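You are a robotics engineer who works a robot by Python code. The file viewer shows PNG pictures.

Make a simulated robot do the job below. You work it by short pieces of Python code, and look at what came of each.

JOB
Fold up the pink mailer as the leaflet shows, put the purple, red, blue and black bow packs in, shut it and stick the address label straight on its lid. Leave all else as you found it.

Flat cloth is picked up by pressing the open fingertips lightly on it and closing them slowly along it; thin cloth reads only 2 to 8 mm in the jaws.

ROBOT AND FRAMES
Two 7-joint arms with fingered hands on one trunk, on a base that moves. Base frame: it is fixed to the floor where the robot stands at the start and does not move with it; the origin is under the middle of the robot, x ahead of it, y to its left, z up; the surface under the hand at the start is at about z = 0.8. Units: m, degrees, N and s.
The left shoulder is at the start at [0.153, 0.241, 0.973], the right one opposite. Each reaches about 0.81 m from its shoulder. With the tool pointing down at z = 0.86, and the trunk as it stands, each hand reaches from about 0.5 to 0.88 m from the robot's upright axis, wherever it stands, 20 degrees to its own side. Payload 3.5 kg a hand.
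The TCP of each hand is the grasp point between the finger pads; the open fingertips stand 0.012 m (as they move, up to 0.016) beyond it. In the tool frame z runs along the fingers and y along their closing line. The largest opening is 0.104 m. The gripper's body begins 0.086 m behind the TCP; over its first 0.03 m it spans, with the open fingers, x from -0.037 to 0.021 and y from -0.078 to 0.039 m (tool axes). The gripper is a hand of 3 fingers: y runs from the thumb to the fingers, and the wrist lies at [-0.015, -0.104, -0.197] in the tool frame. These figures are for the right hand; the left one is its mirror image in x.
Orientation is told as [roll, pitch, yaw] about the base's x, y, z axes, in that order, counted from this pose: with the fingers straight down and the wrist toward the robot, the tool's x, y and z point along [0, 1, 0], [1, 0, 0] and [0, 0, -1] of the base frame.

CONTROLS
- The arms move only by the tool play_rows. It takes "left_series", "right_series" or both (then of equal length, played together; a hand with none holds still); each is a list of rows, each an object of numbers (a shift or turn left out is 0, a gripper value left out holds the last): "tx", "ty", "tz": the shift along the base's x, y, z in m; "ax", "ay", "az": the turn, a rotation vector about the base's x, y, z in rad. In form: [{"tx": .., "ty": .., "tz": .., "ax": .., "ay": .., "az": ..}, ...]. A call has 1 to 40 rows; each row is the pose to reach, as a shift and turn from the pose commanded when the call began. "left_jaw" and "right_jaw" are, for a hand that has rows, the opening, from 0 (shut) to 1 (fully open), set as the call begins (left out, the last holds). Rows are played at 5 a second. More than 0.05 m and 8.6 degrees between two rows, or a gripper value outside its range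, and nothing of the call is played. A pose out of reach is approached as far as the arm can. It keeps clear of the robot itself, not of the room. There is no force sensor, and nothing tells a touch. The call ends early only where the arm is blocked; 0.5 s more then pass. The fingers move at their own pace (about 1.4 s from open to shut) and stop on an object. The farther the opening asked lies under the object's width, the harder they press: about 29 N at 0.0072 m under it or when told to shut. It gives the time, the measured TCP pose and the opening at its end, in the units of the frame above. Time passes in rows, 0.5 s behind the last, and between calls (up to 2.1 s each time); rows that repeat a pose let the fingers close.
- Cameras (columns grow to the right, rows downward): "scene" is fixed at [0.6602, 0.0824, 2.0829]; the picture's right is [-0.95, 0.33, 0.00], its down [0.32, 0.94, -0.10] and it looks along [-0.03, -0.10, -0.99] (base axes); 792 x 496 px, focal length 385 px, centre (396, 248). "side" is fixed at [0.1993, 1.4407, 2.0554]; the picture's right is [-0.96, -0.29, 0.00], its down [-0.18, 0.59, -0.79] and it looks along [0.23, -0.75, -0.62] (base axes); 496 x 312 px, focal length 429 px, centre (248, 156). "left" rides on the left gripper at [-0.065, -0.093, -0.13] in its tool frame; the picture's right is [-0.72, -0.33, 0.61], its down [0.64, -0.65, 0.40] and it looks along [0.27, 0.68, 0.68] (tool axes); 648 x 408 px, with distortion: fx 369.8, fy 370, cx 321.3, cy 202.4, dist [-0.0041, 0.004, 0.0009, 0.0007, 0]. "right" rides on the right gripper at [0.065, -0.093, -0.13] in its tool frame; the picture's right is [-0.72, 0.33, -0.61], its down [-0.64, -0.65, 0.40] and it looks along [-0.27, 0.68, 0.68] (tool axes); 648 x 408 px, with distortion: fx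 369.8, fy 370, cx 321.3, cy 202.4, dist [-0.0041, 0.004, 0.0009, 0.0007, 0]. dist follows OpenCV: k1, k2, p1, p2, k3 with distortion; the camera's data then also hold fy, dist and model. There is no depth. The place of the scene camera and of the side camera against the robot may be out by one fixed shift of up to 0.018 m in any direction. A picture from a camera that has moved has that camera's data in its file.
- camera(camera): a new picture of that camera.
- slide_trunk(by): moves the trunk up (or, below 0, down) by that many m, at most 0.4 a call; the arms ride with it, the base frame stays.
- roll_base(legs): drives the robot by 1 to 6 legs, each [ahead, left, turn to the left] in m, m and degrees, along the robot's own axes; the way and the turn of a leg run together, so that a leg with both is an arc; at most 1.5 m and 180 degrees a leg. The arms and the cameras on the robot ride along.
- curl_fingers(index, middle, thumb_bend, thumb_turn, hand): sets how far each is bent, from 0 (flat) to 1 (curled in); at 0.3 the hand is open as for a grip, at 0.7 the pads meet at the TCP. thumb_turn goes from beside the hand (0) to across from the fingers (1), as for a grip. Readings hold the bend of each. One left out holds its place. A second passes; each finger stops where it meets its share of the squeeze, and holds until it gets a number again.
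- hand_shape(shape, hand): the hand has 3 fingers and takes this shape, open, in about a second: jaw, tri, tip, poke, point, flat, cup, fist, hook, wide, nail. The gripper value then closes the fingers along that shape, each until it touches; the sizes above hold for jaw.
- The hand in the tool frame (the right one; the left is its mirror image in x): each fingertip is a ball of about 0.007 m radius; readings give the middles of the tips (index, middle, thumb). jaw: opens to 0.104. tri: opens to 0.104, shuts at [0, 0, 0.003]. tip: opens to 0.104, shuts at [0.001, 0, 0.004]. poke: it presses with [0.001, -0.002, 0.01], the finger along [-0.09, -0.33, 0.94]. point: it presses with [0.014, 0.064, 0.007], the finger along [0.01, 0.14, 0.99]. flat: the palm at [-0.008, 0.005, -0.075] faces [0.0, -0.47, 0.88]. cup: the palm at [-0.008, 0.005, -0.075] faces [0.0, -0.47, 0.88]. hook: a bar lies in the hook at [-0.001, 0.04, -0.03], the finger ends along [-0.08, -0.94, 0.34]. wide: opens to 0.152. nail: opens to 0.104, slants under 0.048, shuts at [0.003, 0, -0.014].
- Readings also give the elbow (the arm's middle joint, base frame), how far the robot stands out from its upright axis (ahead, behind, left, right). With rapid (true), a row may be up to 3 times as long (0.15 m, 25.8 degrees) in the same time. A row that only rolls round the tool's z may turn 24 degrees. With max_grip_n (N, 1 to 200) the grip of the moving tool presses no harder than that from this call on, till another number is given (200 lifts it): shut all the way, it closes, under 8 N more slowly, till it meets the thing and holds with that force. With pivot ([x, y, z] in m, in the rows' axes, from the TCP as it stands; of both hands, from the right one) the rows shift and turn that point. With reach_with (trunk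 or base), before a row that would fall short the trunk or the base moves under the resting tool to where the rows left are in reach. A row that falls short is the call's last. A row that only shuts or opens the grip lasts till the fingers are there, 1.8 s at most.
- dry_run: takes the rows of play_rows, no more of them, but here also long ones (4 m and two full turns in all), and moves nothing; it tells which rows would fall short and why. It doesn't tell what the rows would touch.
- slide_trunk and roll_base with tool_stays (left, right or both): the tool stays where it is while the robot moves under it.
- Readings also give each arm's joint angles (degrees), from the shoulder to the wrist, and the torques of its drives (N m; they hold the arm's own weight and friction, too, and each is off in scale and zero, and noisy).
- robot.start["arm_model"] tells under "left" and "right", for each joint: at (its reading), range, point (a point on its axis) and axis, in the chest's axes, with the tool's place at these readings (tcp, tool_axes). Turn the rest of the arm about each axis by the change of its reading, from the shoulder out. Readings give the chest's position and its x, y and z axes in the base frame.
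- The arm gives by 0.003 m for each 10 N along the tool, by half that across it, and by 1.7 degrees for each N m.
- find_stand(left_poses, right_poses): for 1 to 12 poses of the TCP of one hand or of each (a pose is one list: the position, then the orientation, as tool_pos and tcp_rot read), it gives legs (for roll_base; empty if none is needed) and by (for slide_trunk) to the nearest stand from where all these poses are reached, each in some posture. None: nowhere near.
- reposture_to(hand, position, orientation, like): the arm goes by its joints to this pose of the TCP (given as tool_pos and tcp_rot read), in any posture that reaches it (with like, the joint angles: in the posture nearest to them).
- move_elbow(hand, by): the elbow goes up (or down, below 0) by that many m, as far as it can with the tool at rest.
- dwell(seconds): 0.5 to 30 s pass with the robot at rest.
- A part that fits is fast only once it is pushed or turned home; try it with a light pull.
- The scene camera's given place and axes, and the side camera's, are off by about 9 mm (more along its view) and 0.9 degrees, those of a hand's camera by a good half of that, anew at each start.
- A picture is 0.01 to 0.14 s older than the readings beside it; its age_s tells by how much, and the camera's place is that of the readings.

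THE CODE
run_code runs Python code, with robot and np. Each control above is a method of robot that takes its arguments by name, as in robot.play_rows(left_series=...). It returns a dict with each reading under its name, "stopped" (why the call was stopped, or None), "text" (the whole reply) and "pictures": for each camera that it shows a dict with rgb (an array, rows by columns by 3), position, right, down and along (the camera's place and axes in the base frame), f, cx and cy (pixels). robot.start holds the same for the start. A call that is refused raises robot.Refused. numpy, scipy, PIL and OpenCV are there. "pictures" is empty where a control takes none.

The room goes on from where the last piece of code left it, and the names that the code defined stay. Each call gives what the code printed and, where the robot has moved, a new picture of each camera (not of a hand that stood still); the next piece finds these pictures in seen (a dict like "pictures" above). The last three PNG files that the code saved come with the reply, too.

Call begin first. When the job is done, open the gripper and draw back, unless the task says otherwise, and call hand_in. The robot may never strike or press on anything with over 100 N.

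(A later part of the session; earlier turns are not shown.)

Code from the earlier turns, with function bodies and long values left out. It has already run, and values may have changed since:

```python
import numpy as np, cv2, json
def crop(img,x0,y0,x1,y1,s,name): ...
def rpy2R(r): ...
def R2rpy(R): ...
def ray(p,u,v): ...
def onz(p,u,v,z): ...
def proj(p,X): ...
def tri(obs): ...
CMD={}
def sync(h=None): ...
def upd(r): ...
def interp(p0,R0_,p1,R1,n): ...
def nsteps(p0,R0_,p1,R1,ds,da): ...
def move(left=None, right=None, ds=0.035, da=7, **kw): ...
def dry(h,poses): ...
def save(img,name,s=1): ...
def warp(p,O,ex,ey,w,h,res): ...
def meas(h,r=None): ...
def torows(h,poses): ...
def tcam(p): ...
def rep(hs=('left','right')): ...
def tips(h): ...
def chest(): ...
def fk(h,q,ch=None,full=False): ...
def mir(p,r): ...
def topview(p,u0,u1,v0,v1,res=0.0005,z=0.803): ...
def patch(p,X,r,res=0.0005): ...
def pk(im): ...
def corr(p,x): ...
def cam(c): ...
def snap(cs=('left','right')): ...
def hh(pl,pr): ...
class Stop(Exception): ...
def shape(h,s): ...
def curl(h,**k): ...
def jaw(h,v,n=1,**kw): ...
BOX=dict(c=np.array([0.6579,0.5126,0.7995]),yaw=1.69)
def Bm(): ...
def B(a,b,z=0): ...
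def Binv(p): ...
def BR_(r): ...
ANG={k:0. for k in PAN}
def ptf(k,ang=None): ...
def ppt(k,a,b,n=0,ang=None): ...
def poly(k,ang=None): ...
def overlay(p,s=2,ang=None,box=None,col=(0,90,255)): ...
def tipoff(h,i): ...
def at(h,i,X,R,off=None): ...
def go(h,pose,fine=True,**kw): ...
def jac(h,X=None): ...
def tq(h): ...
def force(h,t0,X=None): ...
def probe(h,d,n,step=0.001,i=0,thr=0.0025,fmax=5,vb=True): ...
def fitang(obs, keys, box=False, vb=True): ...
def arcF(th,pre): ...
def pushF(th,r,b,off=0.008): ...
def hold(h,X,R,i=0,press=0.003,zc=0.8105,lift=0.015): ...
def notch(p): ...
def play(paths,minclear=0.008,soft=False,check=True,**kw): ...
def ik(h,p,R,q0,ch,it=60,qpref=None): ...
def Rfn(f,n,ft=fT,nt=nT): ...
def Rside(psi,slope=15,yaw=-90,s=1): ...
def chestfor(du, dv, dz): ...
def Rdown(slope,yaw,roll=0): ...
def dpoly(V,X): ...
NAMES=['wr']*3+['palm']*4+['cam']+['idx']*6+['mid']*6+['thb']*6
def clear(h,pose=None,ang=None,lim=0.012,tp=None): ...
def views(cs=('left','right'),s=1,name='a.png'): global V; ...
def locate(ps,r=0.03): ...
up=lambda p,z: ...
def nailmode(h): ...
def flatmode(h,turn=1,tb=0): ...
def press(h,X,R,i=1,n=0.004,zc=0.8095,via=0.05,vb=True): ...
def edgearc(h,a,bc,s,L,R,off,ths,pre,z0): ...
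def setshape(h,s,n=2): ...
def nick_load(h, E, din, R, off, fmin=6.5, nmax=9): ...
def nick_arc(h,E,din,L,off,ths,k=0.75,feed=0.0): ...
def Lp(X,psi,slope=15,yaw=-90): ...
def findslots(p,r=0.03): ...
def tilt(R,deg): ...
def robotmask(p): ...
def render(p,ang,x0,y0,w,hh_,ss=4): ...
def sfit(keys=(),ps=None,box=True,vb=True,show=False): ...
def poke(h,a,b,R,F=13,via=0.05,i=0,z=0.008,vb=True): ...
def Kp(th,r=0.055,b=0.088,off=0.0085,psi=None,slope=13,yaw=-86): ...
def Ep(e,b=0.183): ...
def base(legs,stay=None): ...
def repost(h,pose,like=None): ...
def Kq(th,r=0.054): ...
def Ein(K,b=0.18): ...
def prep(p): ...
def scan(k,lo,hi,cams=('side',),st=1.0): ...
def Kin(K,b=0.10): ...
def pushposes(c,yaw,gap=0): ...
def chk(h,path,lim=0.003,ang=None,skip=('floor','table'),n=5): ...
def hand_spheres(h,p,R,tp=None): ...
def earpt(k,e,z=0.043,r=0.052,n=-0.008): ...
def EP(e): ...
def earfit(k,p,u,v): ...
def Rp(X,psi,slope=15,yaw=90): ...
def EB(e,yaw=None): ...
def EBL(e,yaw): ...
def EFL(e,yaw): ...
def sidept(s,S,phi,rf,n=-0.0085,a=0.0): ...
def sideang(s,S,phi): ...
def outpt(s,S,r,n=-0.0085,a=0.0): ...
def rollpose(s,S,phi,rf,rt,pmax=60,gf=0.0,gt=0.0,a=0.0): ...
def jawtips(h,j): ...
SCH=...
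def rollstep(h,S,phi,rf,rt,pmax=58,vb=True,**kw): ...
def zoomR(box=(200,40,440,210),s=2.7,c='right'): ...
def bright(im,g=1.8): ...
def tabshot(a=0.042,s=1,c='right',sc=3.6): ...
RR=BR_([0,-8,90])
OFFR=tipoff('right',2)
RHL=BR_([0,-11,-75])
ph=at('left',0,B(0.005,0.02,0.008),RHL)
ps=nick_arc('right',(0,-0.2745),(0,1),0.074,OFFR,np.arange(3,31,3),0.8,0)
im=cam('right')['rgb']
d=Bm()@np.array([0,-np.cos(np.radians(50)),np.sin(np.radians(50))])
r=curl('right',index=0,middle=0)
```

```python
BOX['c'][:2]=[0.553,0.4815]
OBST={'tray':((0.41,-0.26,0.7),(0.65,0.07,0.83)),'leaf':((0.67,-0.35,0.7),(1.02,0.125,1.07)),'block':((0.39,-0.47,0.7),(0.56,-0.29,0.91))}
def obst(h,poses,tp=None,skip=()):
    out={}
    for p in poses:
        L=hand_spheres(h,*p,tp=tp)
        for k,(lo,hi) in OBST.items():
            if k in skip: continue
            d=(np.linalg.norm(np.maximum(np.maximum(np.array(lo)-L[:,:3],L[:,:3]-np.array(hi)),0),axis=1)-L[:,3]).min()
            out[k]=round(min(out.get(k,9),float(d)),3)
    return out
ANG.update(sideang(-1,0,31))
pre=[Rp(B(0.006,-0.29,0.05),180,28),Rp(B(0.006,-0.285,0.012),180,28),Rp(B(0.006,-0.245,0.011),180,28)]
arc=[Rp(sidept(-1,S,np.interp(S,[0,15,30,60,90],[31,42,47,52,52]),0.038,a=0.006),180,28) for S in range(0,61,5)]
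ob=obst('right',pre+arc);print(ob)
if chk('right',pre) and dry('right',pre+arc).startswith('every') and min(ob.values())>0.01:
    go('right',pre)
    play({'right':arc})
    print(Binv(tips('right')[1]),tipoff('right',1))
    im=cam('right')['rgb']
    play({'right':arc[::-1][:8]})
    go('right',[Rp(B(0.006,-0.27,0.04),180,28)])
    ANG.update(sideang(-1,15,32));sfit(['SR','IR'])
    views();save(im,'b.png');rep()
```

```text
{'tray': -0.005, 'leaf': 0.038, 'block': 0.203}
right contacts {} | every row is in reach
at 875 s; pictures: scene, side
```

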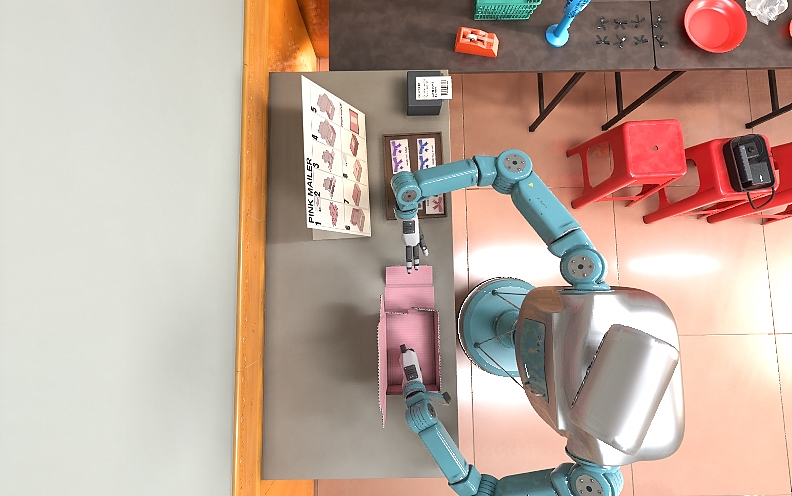

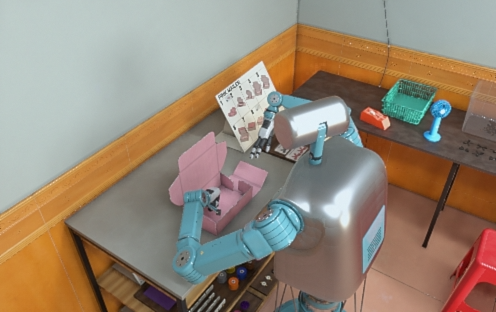

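```python
SLP=35
pre=[Rp(B(0.006,-0.288,0.05),180,SLP),Rp(B(0.006,-0.282,0.011),180,SLP),Rp(B(0.006,-0.246,0.010),180,SLP)]
arc=[Rp(sidept(-1,S,np.interp(S,[0,15,30,60,90],[31,42,47,52,52]),0.038,a=0.006),180,np.interp(S,[0,20],[SLP,28])) for S in range(0,61,5)]
ob=obst('right',pre+arc);print(ob)
L=hand_spheres('right',*pre[1]);print([(NAMES[i],L[i].round(3)) for i in range(len(L)) if L[i,1]<0.11 and L[i,2]-L[i,3]<0.86])
if chk('right',pre) and dry('right',pre+arc).startswith('every') and min(ob.values())>0.008:
    go('right',pre)
    play({'right':arc})
    print(Binv(tips('right')[1]),tipoff('right',1))
    im=cam('right')['rgb']
    play({'right':arc[::-1][:8]})
    go('right',[Rp(B(0.006,-0.27,0.04),180,SLP)])
    ANG.update(sideang(-1,15,32));sfit(['SR','IR'])
    views();save(im,'b.png');rep()
```

```text
{'tray': 0.011, 'leaf': 0.039, 'block': 0.228}
[('palm', array([0.573, 0.067, 0.886, 0.028])), ('palm', array([0.57 , 0.089, 0.878, 0.026])), ('thb', array([0.568, 0.038, 0.863, 0.018])), ('thb', array([0.558, 0.06 , 0.858, 0.016])), ('thb', array([0.549, 0.082, 0.852, 0.014])), ('thb', array([0.54 , 0.104, 0.847, 0.011]))]
right contacts {} | every row is in reach
[ 0.0032 -0.1502  0.1208] [-0.0104  0.1147 -0.0313]
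fit [0.5522 0.4784 0.8015] 2.71 {'SR': np.float64(22.9), 'IR': np.float64(29.4)}
left pos [0.5651 0.4927 0.8121] rpy [  0.4 -11.8 -72.5] gap 0.0 err [0.0006 0.0004 0.0121] aerr [-0.6 -0.6 -0. ] 
   q [58.2, 30.4, -64.3, 97.4, 71.1, -48.8, -21.6] elb [0.365  0.8522 0.9748] bend [0.7, 0.93, 1.0, 1.0]
right pos [0.566  0.1063 0.8124] rpy [-0.1 -5.  92.4] gap 0.0387 err [ 0.0014 -0.0018  0.0001] aerr [-0.3 -0.1 -0.2] 
   q [58.8, 57.2, -51.4, 65.6, 112.4, -84.7, -94.1] elb [ 0.31   -0.0025  1.0401] bend [0.0, 0.0, 0.32, 0.0]
at 885 s; pictures: scene, right, side, a.png, b.png
```

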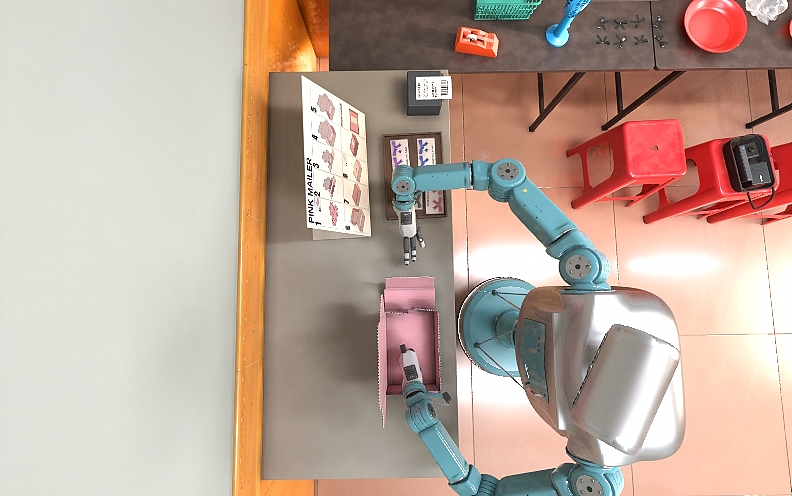

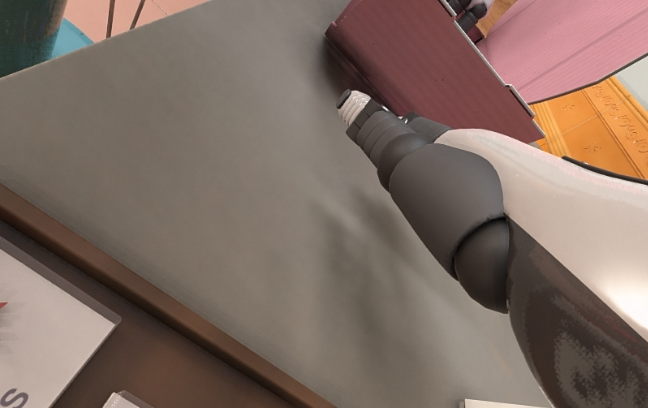

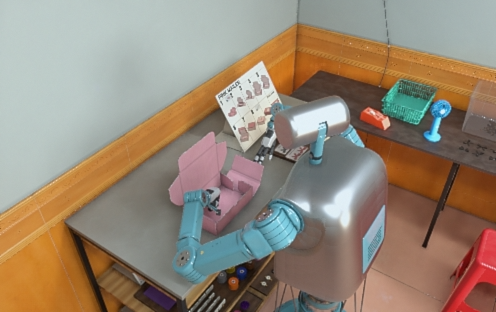

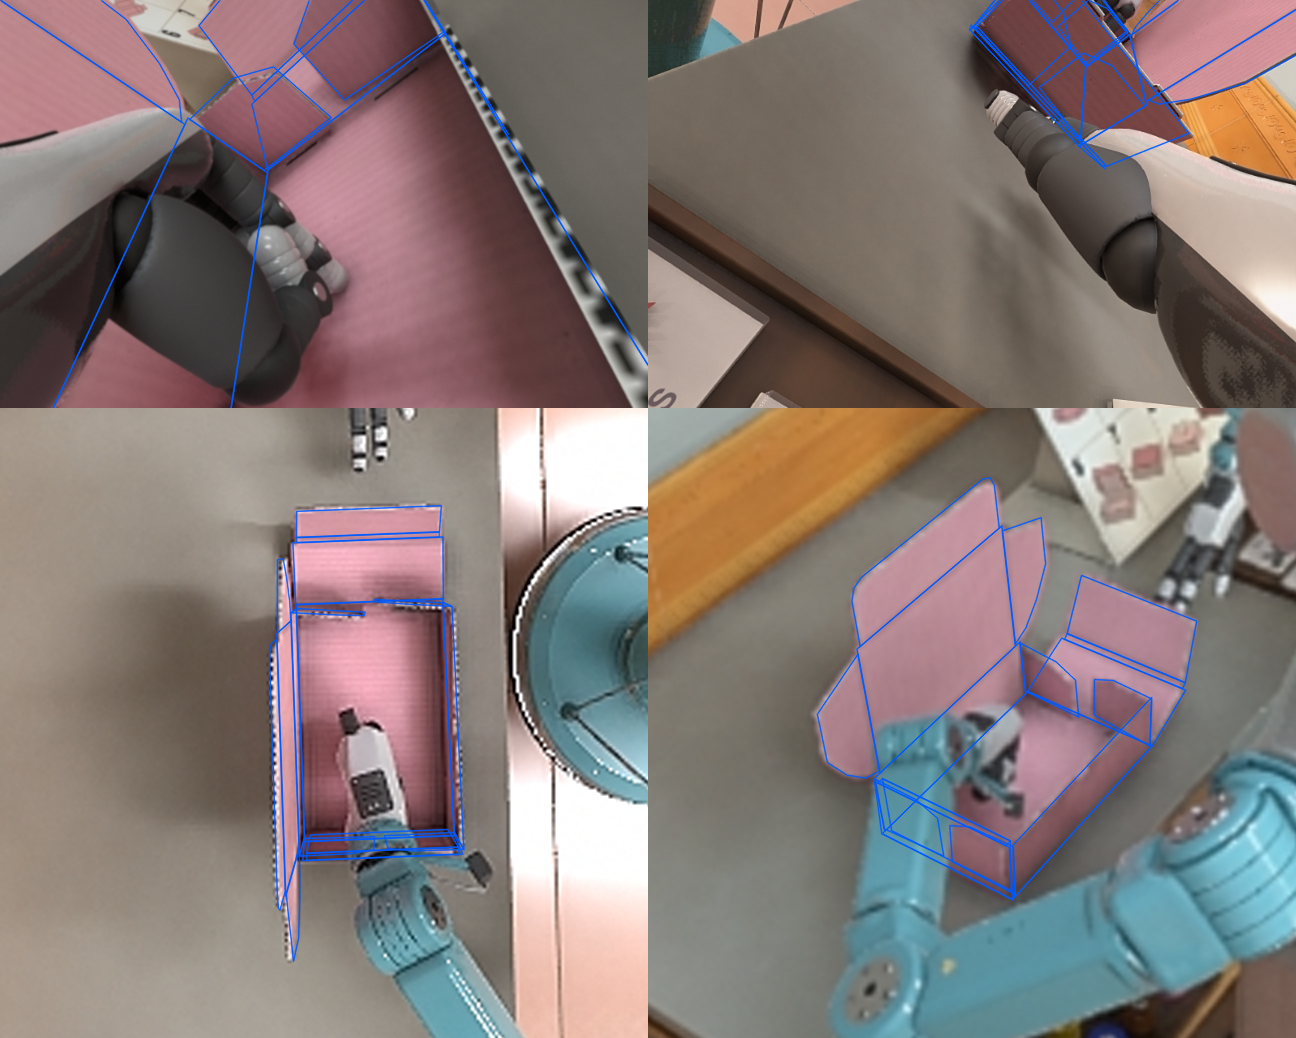

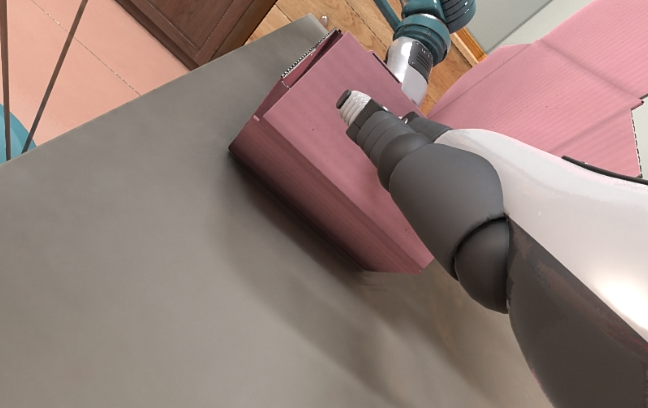

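```python
BOX['c'][:2]=[0.553,0.481]
ANG.update(sideang(-1,22,40))
pre=[Rp(B(0.006,-0.24,0.012),180,32),Rp(B(0.006,-0.195,0.009),180,29)]
arc=[Rp(outpt(-1,S,0.054,a=0.006),180,28) for S in range(25,91,5)]
ob=obst('right',pre+arc);print(ob)
if chk('right',pre) and dry('right',pre+arc).startswith('every') and min(ob.values())>0.008:
    go('right',pre)
    play({'right':arc})
    print(Binv(tips('right')[1]),tipoff('right',1))
    move(right=(CMD['right'][0]+Bm()@np.array([0,0.003,0.001]),None))
    print(Binv(tips('right')[1]),tipoff('right',1))
    ANG.update(sideang(-1,89,40));ANG['eFR']=90
    views()
```

```text
{'tray': 0.009, 'leaf': 0.04, 'block': 0.259}
right contacts {} | every row is in reach
[ 0.0048 -0.1323  0.0596] [-0.0103  0.1099 -0.0248]
[ 0.0077 -0.1347  0.0494] [-0.0127  0.0999 -0.0133]
at 891 s; pictures: scene, right, side, a.png
```

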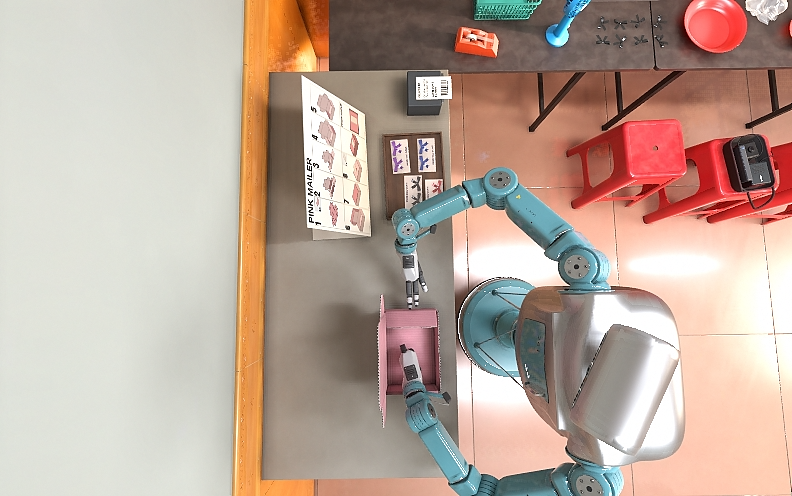

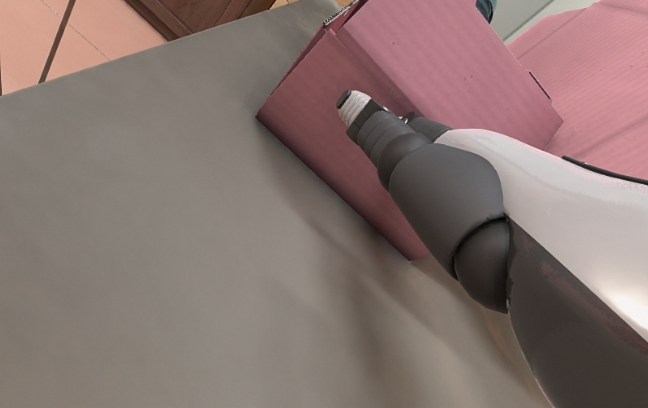

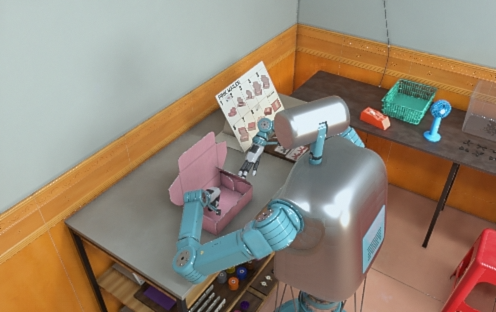

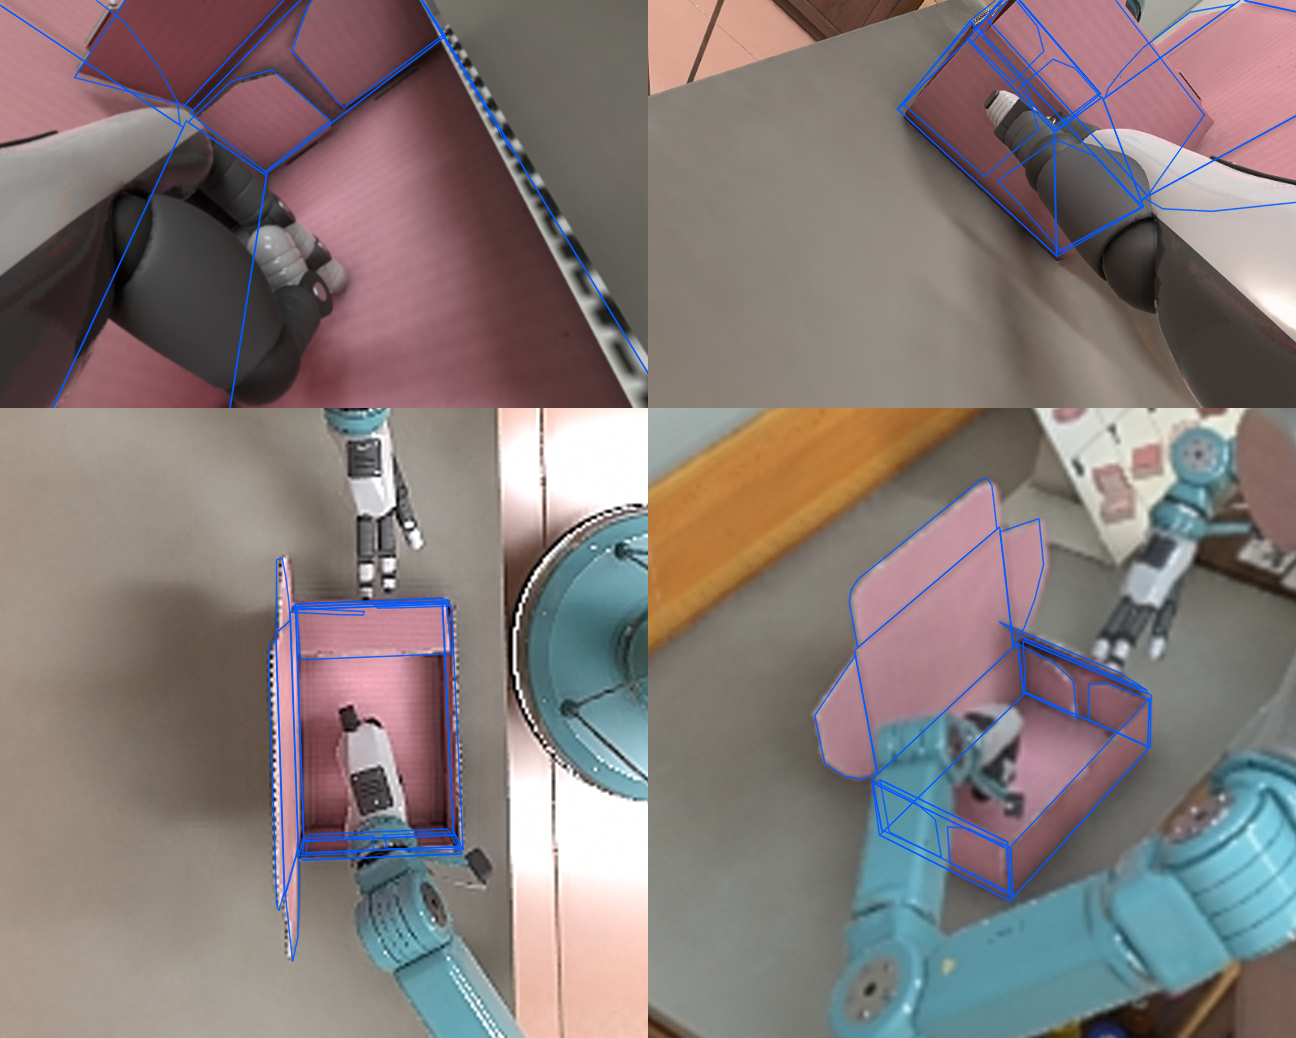

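```python
play({'right':arc[::-1][:9]})
go('right',[Rp(B(0.006,-0.22,0.045),180,28),Rp(B(0.006,-0.24,0.12),180,28)])
setshape('right','jaw');jaw('right',0.54)
ANG.update(sideang(-1,52,40));sfit(['SR','IR'],box=False)
for pm in (58,50):
    path=[];obs_=[]
    for S,phi,rf,rt in SCH:
        q,j,pit=rollpose(-1,S,phi,rf,rt,pm);path.append(q)
        if S==53: path.insert(0,(q[0]+Bm()@np.array([0,-0.03,0.015]),q[1]))
        if pm==58: print(S,phi,'jaw %.2f pit %.0f'%(j,pit),clear('right',q,sideang(-1,S,phi),0.004,tp=jawtips('right',j)),round(hh(CMD['left'],q),3))
    print(pm,obst('right',path),dry('right',path)[:300])
views()
```

```text
right jaw [0.31, 0.3, 0.13, 0.97] [[0.0056, 0.0583, 0.0015], [-0.0109, 0.0597, 0.0041], [-0.0003, -0.0605, 0.0009]]
fit [0.553  0.481  0.8015] 2.71 {'SR': np.float64(55.1), 'IR': np.float64(24.3)}
53 38 jaw 0.54 pit 58 ['IR-mid19 0'] 0.154
70 42 jaw 0.58 pit 58 ['IR-mid19 0'] 0.121
90 48 jaw 0.62 pit 58 ['IR-mid19 0'] 0.075
90 60 jaw 0.65 pit 52 ['SR-thb25 1', 'IR-mid19 0'] 0.063
90 75 jaw 0.62 pit 43 ['SR-thb25 1', 'IR-mid19 0'] 0.054
90 90 jaw 0.58 pit 33 ['SR-thb25 1', 'IR-mid19 0'] 0.047
90 110 jaw 0.51 pit 21 ['SR-thb25 1', 'IR-mid19 0'] 0.046
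90 130 jaw 0.42 pit 10 ['SR-thb25 1', 'IR-mid19 0'] 0.046
90 150 jaw 0.31 pit -2 ['SR-thb25 0', 'IR-mid19 0'] 0.045
90 165 jaw 0.21 pit -9 ['SR-thb25 0', 'TR-thb23 3', 'IR-mid19 0'] 0.041
90 180 jaw 0.09 pit -17 ['eFR-idx13 3', 'eKR-mid19 -3', 'SR-thb23 -0', 'TR-thb23 0', 'IR-mid19 0'] 0.035
58 {'tray': 0.014, 'leaf': 0.037, 'block': 0.276} every row is in reach
right fingertips at the last pose, as now bent (base frame): [[0.647, 0.2, 0.818], [0.663, 0.195, 0.818], [0.634, 0.133, 0.841]]
50 {'tray': 0.048, 'leaf': 0.037, 'block': 0.278} every row is in reach
right fingertips at the last pose, as now bent (base frame): [[0.647, 0.2, 0.818], [0.663, 0.195, 0.818], [0.634, 0.133, 0.841]]
at 898 s; pictures: scene, right, side, a.png
```

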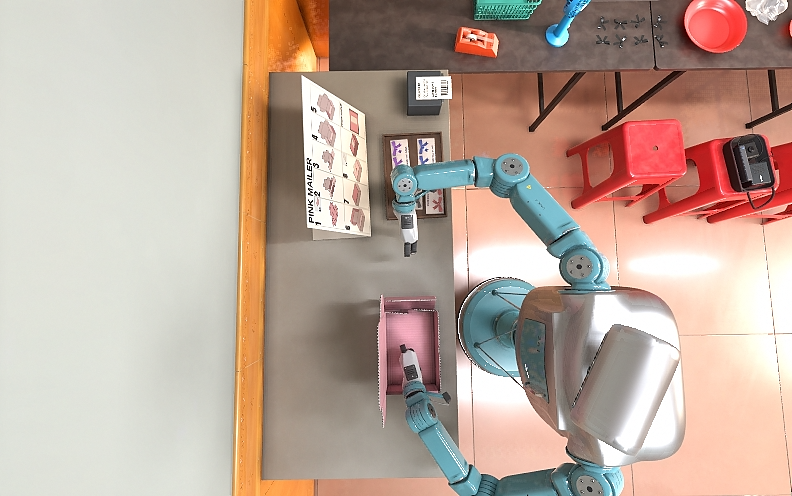

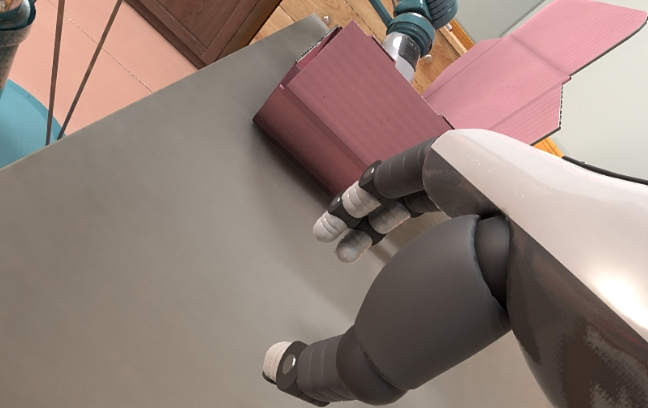

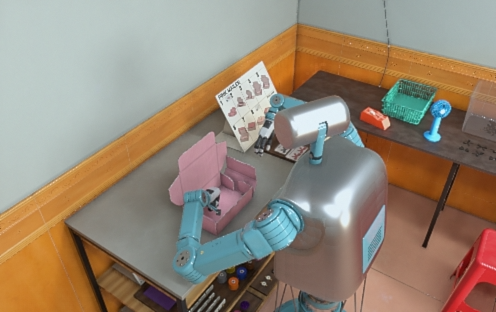

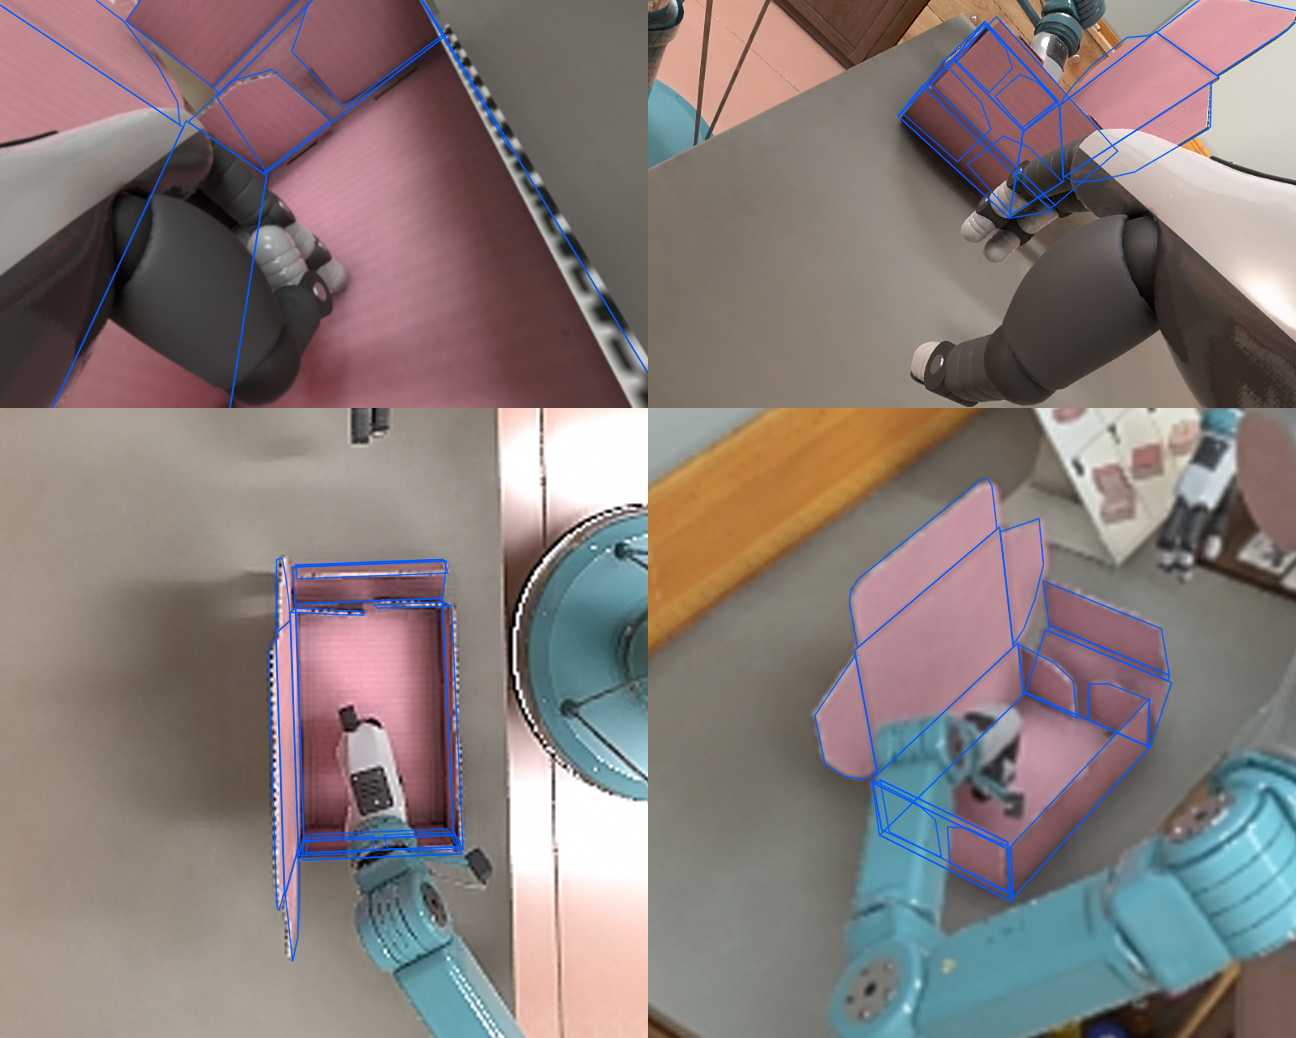

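```python
ANG.update(sideang(-1,54,42))
q,j,pit=rollpose(-1,54,42,0.035,0.045,50)
pre=(q[0]+Bm()@np.array([0,-0.035,0.02]),q[1])
if chk('right',[pre]):
    go('right',pre)
    go('right',(q[0]+Bm()@np.array([0,-0.01,0.0]),q[1]))
    for x in [(54,42,0.035,0.045),(62,44,0.038,0.045),(71,46,0.04,0.045),(80,49,0.042,0.045),(89,52,0.045,0.045),(90,62,0.05,0.047),(90,71,0.05,0.048),(90,80,0.05,0.048),(90,90,0.05,0.048),(90,100,0.05,0.048),(90,110,0.051,0.048),(90,120,0.052,0.047),(90,130,0.054,0.044),(90,140,0.056,0.038),(90,150,0.058,0.03),(90,157,0.060,0.023)]:
        rollstep('right',*x,pmax=50)
    views()
```

```text
right contacts {} | every row is in reach
54 42 j 0.54 F [ 0.0025 -0.1748  0.1001] want [-0.1737  0.1011] T [-0.001  -0.2209  0.0466] want [-0.1578  0.0314]
62 44 j 0.56 F [ 0.0026 -0.1587  0.1073] want [-0.157   0.1098] T [-0.0002 -0.2066  0.0518] want [-0.1531  0.0357]
71 46 j 0.58 F [ 0.002  -0.1376  0.1132] want [-0.137  0.115] T [-0.001  -0.1858  0.0562] want [-0.1472  0.0398]
80 49 j 0.60 F [ 0.0011 -0.1172  0.1139] want [-0.1155  0.1162] T [-0.0021 -0.1653  0.0565] want [-0.1407  0.0428]
89 52 j 0.62 F [ 0.0009 -0.0941  0.112 ] want [-0.0932  0.1138] T [-0.0024 -0.1449  0.0517] want [-0.1338  0.0448]
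90 62 j 0.63 F [ 0.0004 -0.0827  0.1093] want [-0.0807  0.1095] T [-0.0018 -0.136   0.0465] want [-0.133  0.047]
90 71 j 0.61 F [-0.0002 -0.0784  0.1028] want [-0.0759  0.1025] T [-0.003  -0.1356  0.0481] want [-0.133  0.048]
90 80 j 0.59 F [ 0.0019 -0.0757  0.095 ] want [-0.0722  0.0949] T [-0.0011 -0.1368  0.048 ] want [-0.133  0.048]
90 90 j 0.56 F [ 0.0023 -0.0715  0.0867] want [-0.0696  0.0859] T [-0.0014 -0.1358  0.0473] want [-0.133  0.048]
90 100 j 0.53 F [ 0.0023 -0.0693  0.0768] want [-0.0684  0.0767] T [-0.0003 -0.1343  0.0493] want [-0.133  0.048]
90 110 j 0.50 F [ 0.0023 -0.0698  0.0663] want [-0.0679  0.0671] T [ 0.0003 -0.1351  0.0487] want [-0.133  0.048]
90 120 j 0.47 F [ 0.0029 -0.0711  0.057 ] want [-0.0692  0.0574] T [-0.0001 -0.1347  0.0466] want [-0.133  0.047]
90 130 j 0.44 F [ 0.0026 -0.0733  0.0482] want [-0.0713  0.0473] T [-0.0009 -0.1351  0.0456] want [-0.133  0.044]
90 140 j 0.40 F [ 0.0024 -0.0794  0.0378] want [-0.0754  0.0375] T [-0.0005 -0.1306  0.0386] want [-0.133  0.038]
90 150 j 0.35 F [ 0.0022 -0.0827  0.0288] want [-0.0814  0.0283] T [-0.0004 -0.1331  0.0315] want [-0.133  0.03 ]
90 157 j 0.30 F [ 0.003  -0.09    0.0226] want [-0.0864  0.022 ] T [ 0.0008 -0.1317  0.0249] want [-0.133  0.023]
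at 920 s; pictures: scene, right, side, a.png
```

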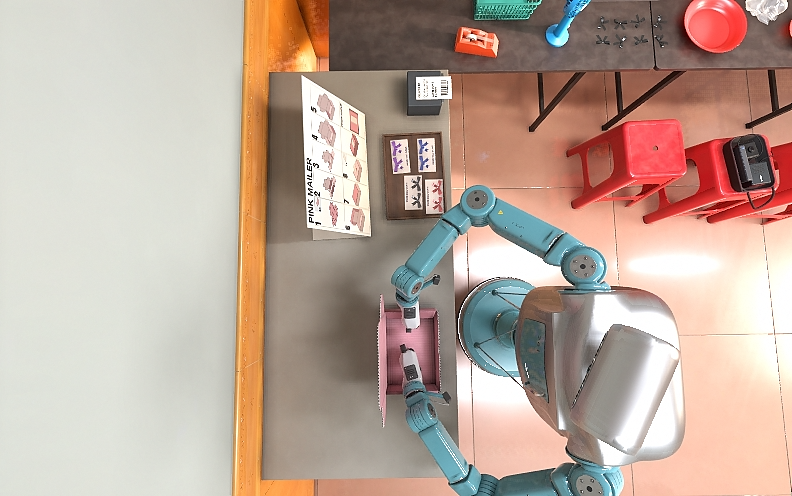

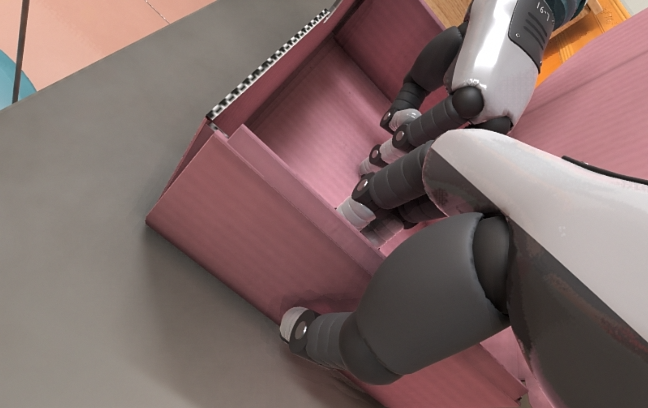

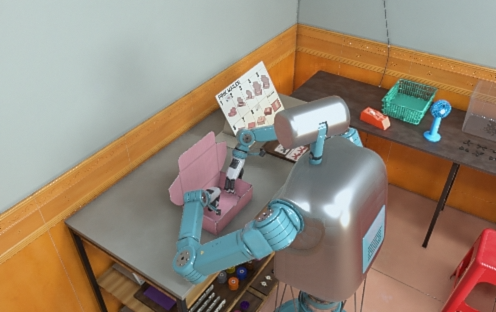

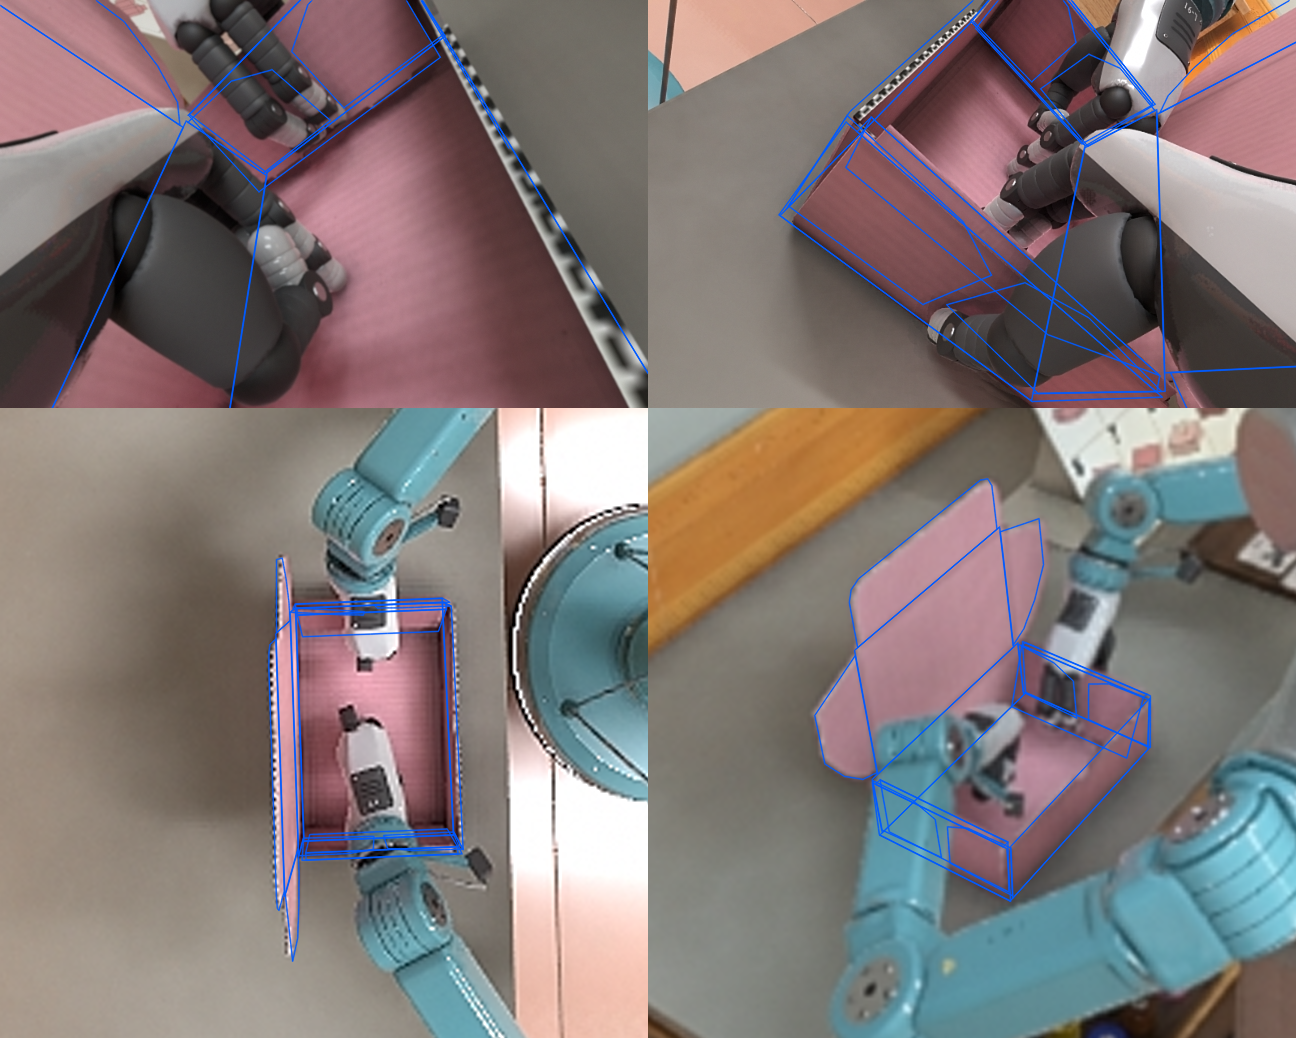

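```python
RRq=tilt(BR_([0,0,90]),12)
move(right=(B(-0.015,-0.110,0.023),RRq),ds=0.002,da=1.5)
ims=[]
for j,b,z in [(0.24,-0.113,0.022),(0.19,-0.116,0.021),(0.14,-0.118,0.020),(0.10,-0.119,0.019),(0.06,-0.120,0.018),(0.0,-0.120,0.018)]:
    r=move(right=(B(-0.015,b,z),None),ds=0.002,right_jaw=j)
    t=tips('right');gap=(Binv(t[:2].mean(0))-Binv(t[2]))[1]
    print(j,[Binv(x) for x in t],'gap %.4f'%gap,(meas('right')[0]-CMD['right'][0]).round(4))
    ims.append(tabshot(0.042,-1,'left'))
    if gap<0.0205: break
while len(ims)<6: ims.append(ims[-1]*0)
save(np.vstack([np.hstack(ims[:3]),np.hstack(ims[3:6])]),'b.png')
```

```text
0.24 [array([-0.0196, -0.098 ,  0.016 ]), array([-0.0032, -0.0983,  0.0206]), array([-0.0137, -0.1298,  0.0197])] gap 0.0317 [ 0.0005 -0.0025 -0.002 ]
0.19 [array([-0.0206, -0.1019,  0.0159]), array([-0.0039, -0.1012,  0.0209]), array([-0.0147, -0.1308,  0.0193])] gap 0.0292 [ 0.     -0.0015 -0.0009]
0.14 [array([-0.0187, -0.1051,  0.0144]), array([-0.0025, -0.1054,  0.0183]), array([-0.0145, -0.1296,  0.0171])] gap 0.0244 [ 0.0011 -0.0006 -0.0017]
0.1 [array([-0.0183, -0.1092,  0.0151]), array([-0.004 , -0.1076,  0.019 ]), array([-0.0131, -0.1291,  0.0179])] gap 0.0207 [ 0.0011 -0.0012  0.0001]
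0.06 [array([-0.0218, -0.1105,  0.0135]), array([-0.001 , -0.1115,  0.019 ]), array([-0.0141, -0.1288,  0.0171])] gap 0.0178 [ 0.0027 -0.0001  0.0004]
at 927 s; pictures: scene, right, side, b.png
```

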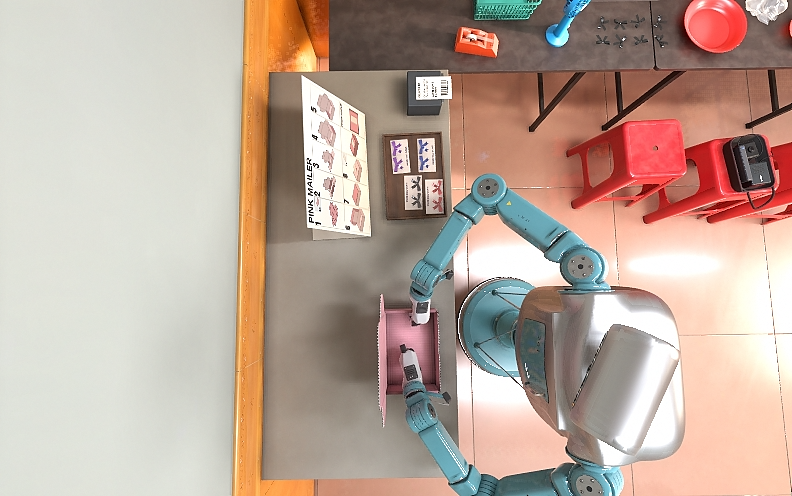

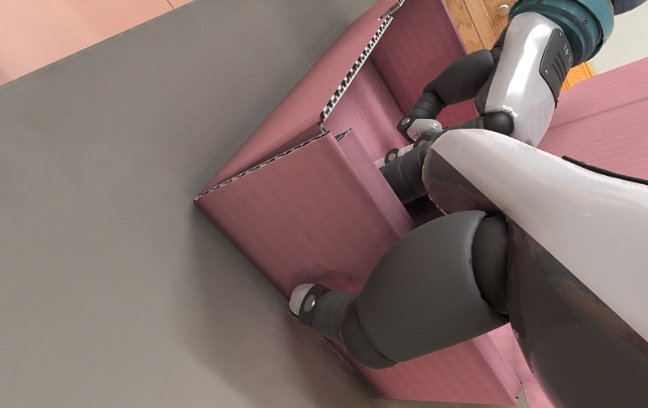

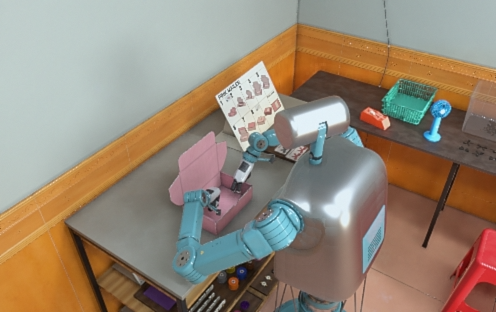

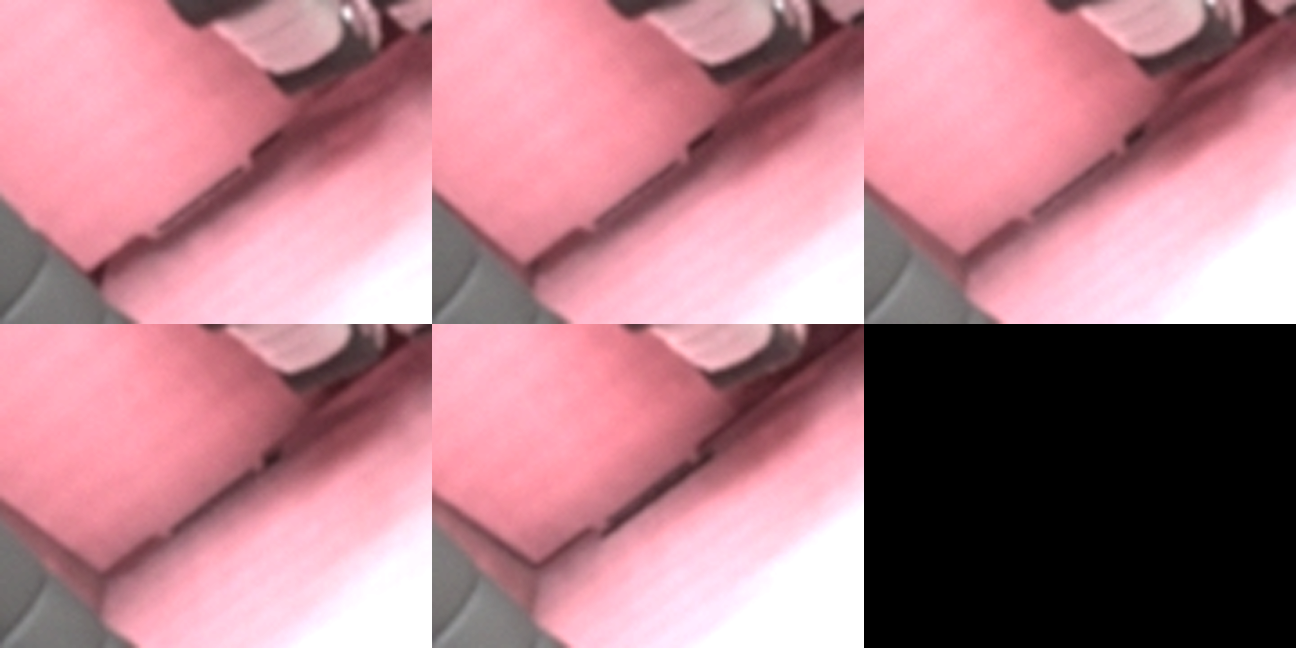

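```python
move(left=up(CMD['left'],0.018),ds=0.004)
go('left',[(B(0.02,0.03,0.12),BR_([0,-10,-75]))])
setshape('left','jaw');jaw('left',0.0);r=jaw('left',0.0);print(r['left_fingertips'])
r=jaw('right',0.10);r=jaw('right',0.10)
t=tips('right');print([Binv(x) for x in t])
RLp=tilt(BR_([0,-3,-88]),8)
off=(tipoff('left',0)+tipoff('left',1))/2
pl=at('left',0,B(0.045,-0.1145,0.088),RLp,off)
print(hh(pl,CMD['right']))
if chk('left',[up(pl,0.025),pl]):
    go('left',[up(pl,0.025),pl])
print([Binv(x) for x in tips('left')],[Binv(x) for x in tips('right')])
V=snap();save(V['left']['rgb'],'b.png',2);save(tabshot(0.042,-1,'left',6),'a.png')
```

```text
left jaw [0.31, 0.3, 0.3, 0.97] [[-0.0061, 0.0565, 0.004], [0.0106, 0.0596, 0.0028], [-0.0009, -0.059, 0.0017]]
[[-0.0048, 0.0434, 0.0078], [0.0102, -0.0016, 0.0009], [-0.0034, 0.01, -0.0033]]
[array([-0.0174, -0.1091,  0.0119]), array([-0.001 , -0.1091,  0.0161]), array([-0.013 , -0.1313,  0.014 ])]
0.023699608970030515
left contacts {} | every row is in reach
[array([ 0.0388, -0.0995,  0.084 ]), array([ 0.0542, -0.0946,  0.0875]), array([ 0.0437, -0.0934,  0.0872])] [array([-0.0186, -0.11  ,  0.012 ]), array([-0.003 , -0.1099,  0.0149]), array([-0.0133, -0.1333,  0.014 ])]
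at 944 s; pictures: scene, left, side, b.png, a.png
```

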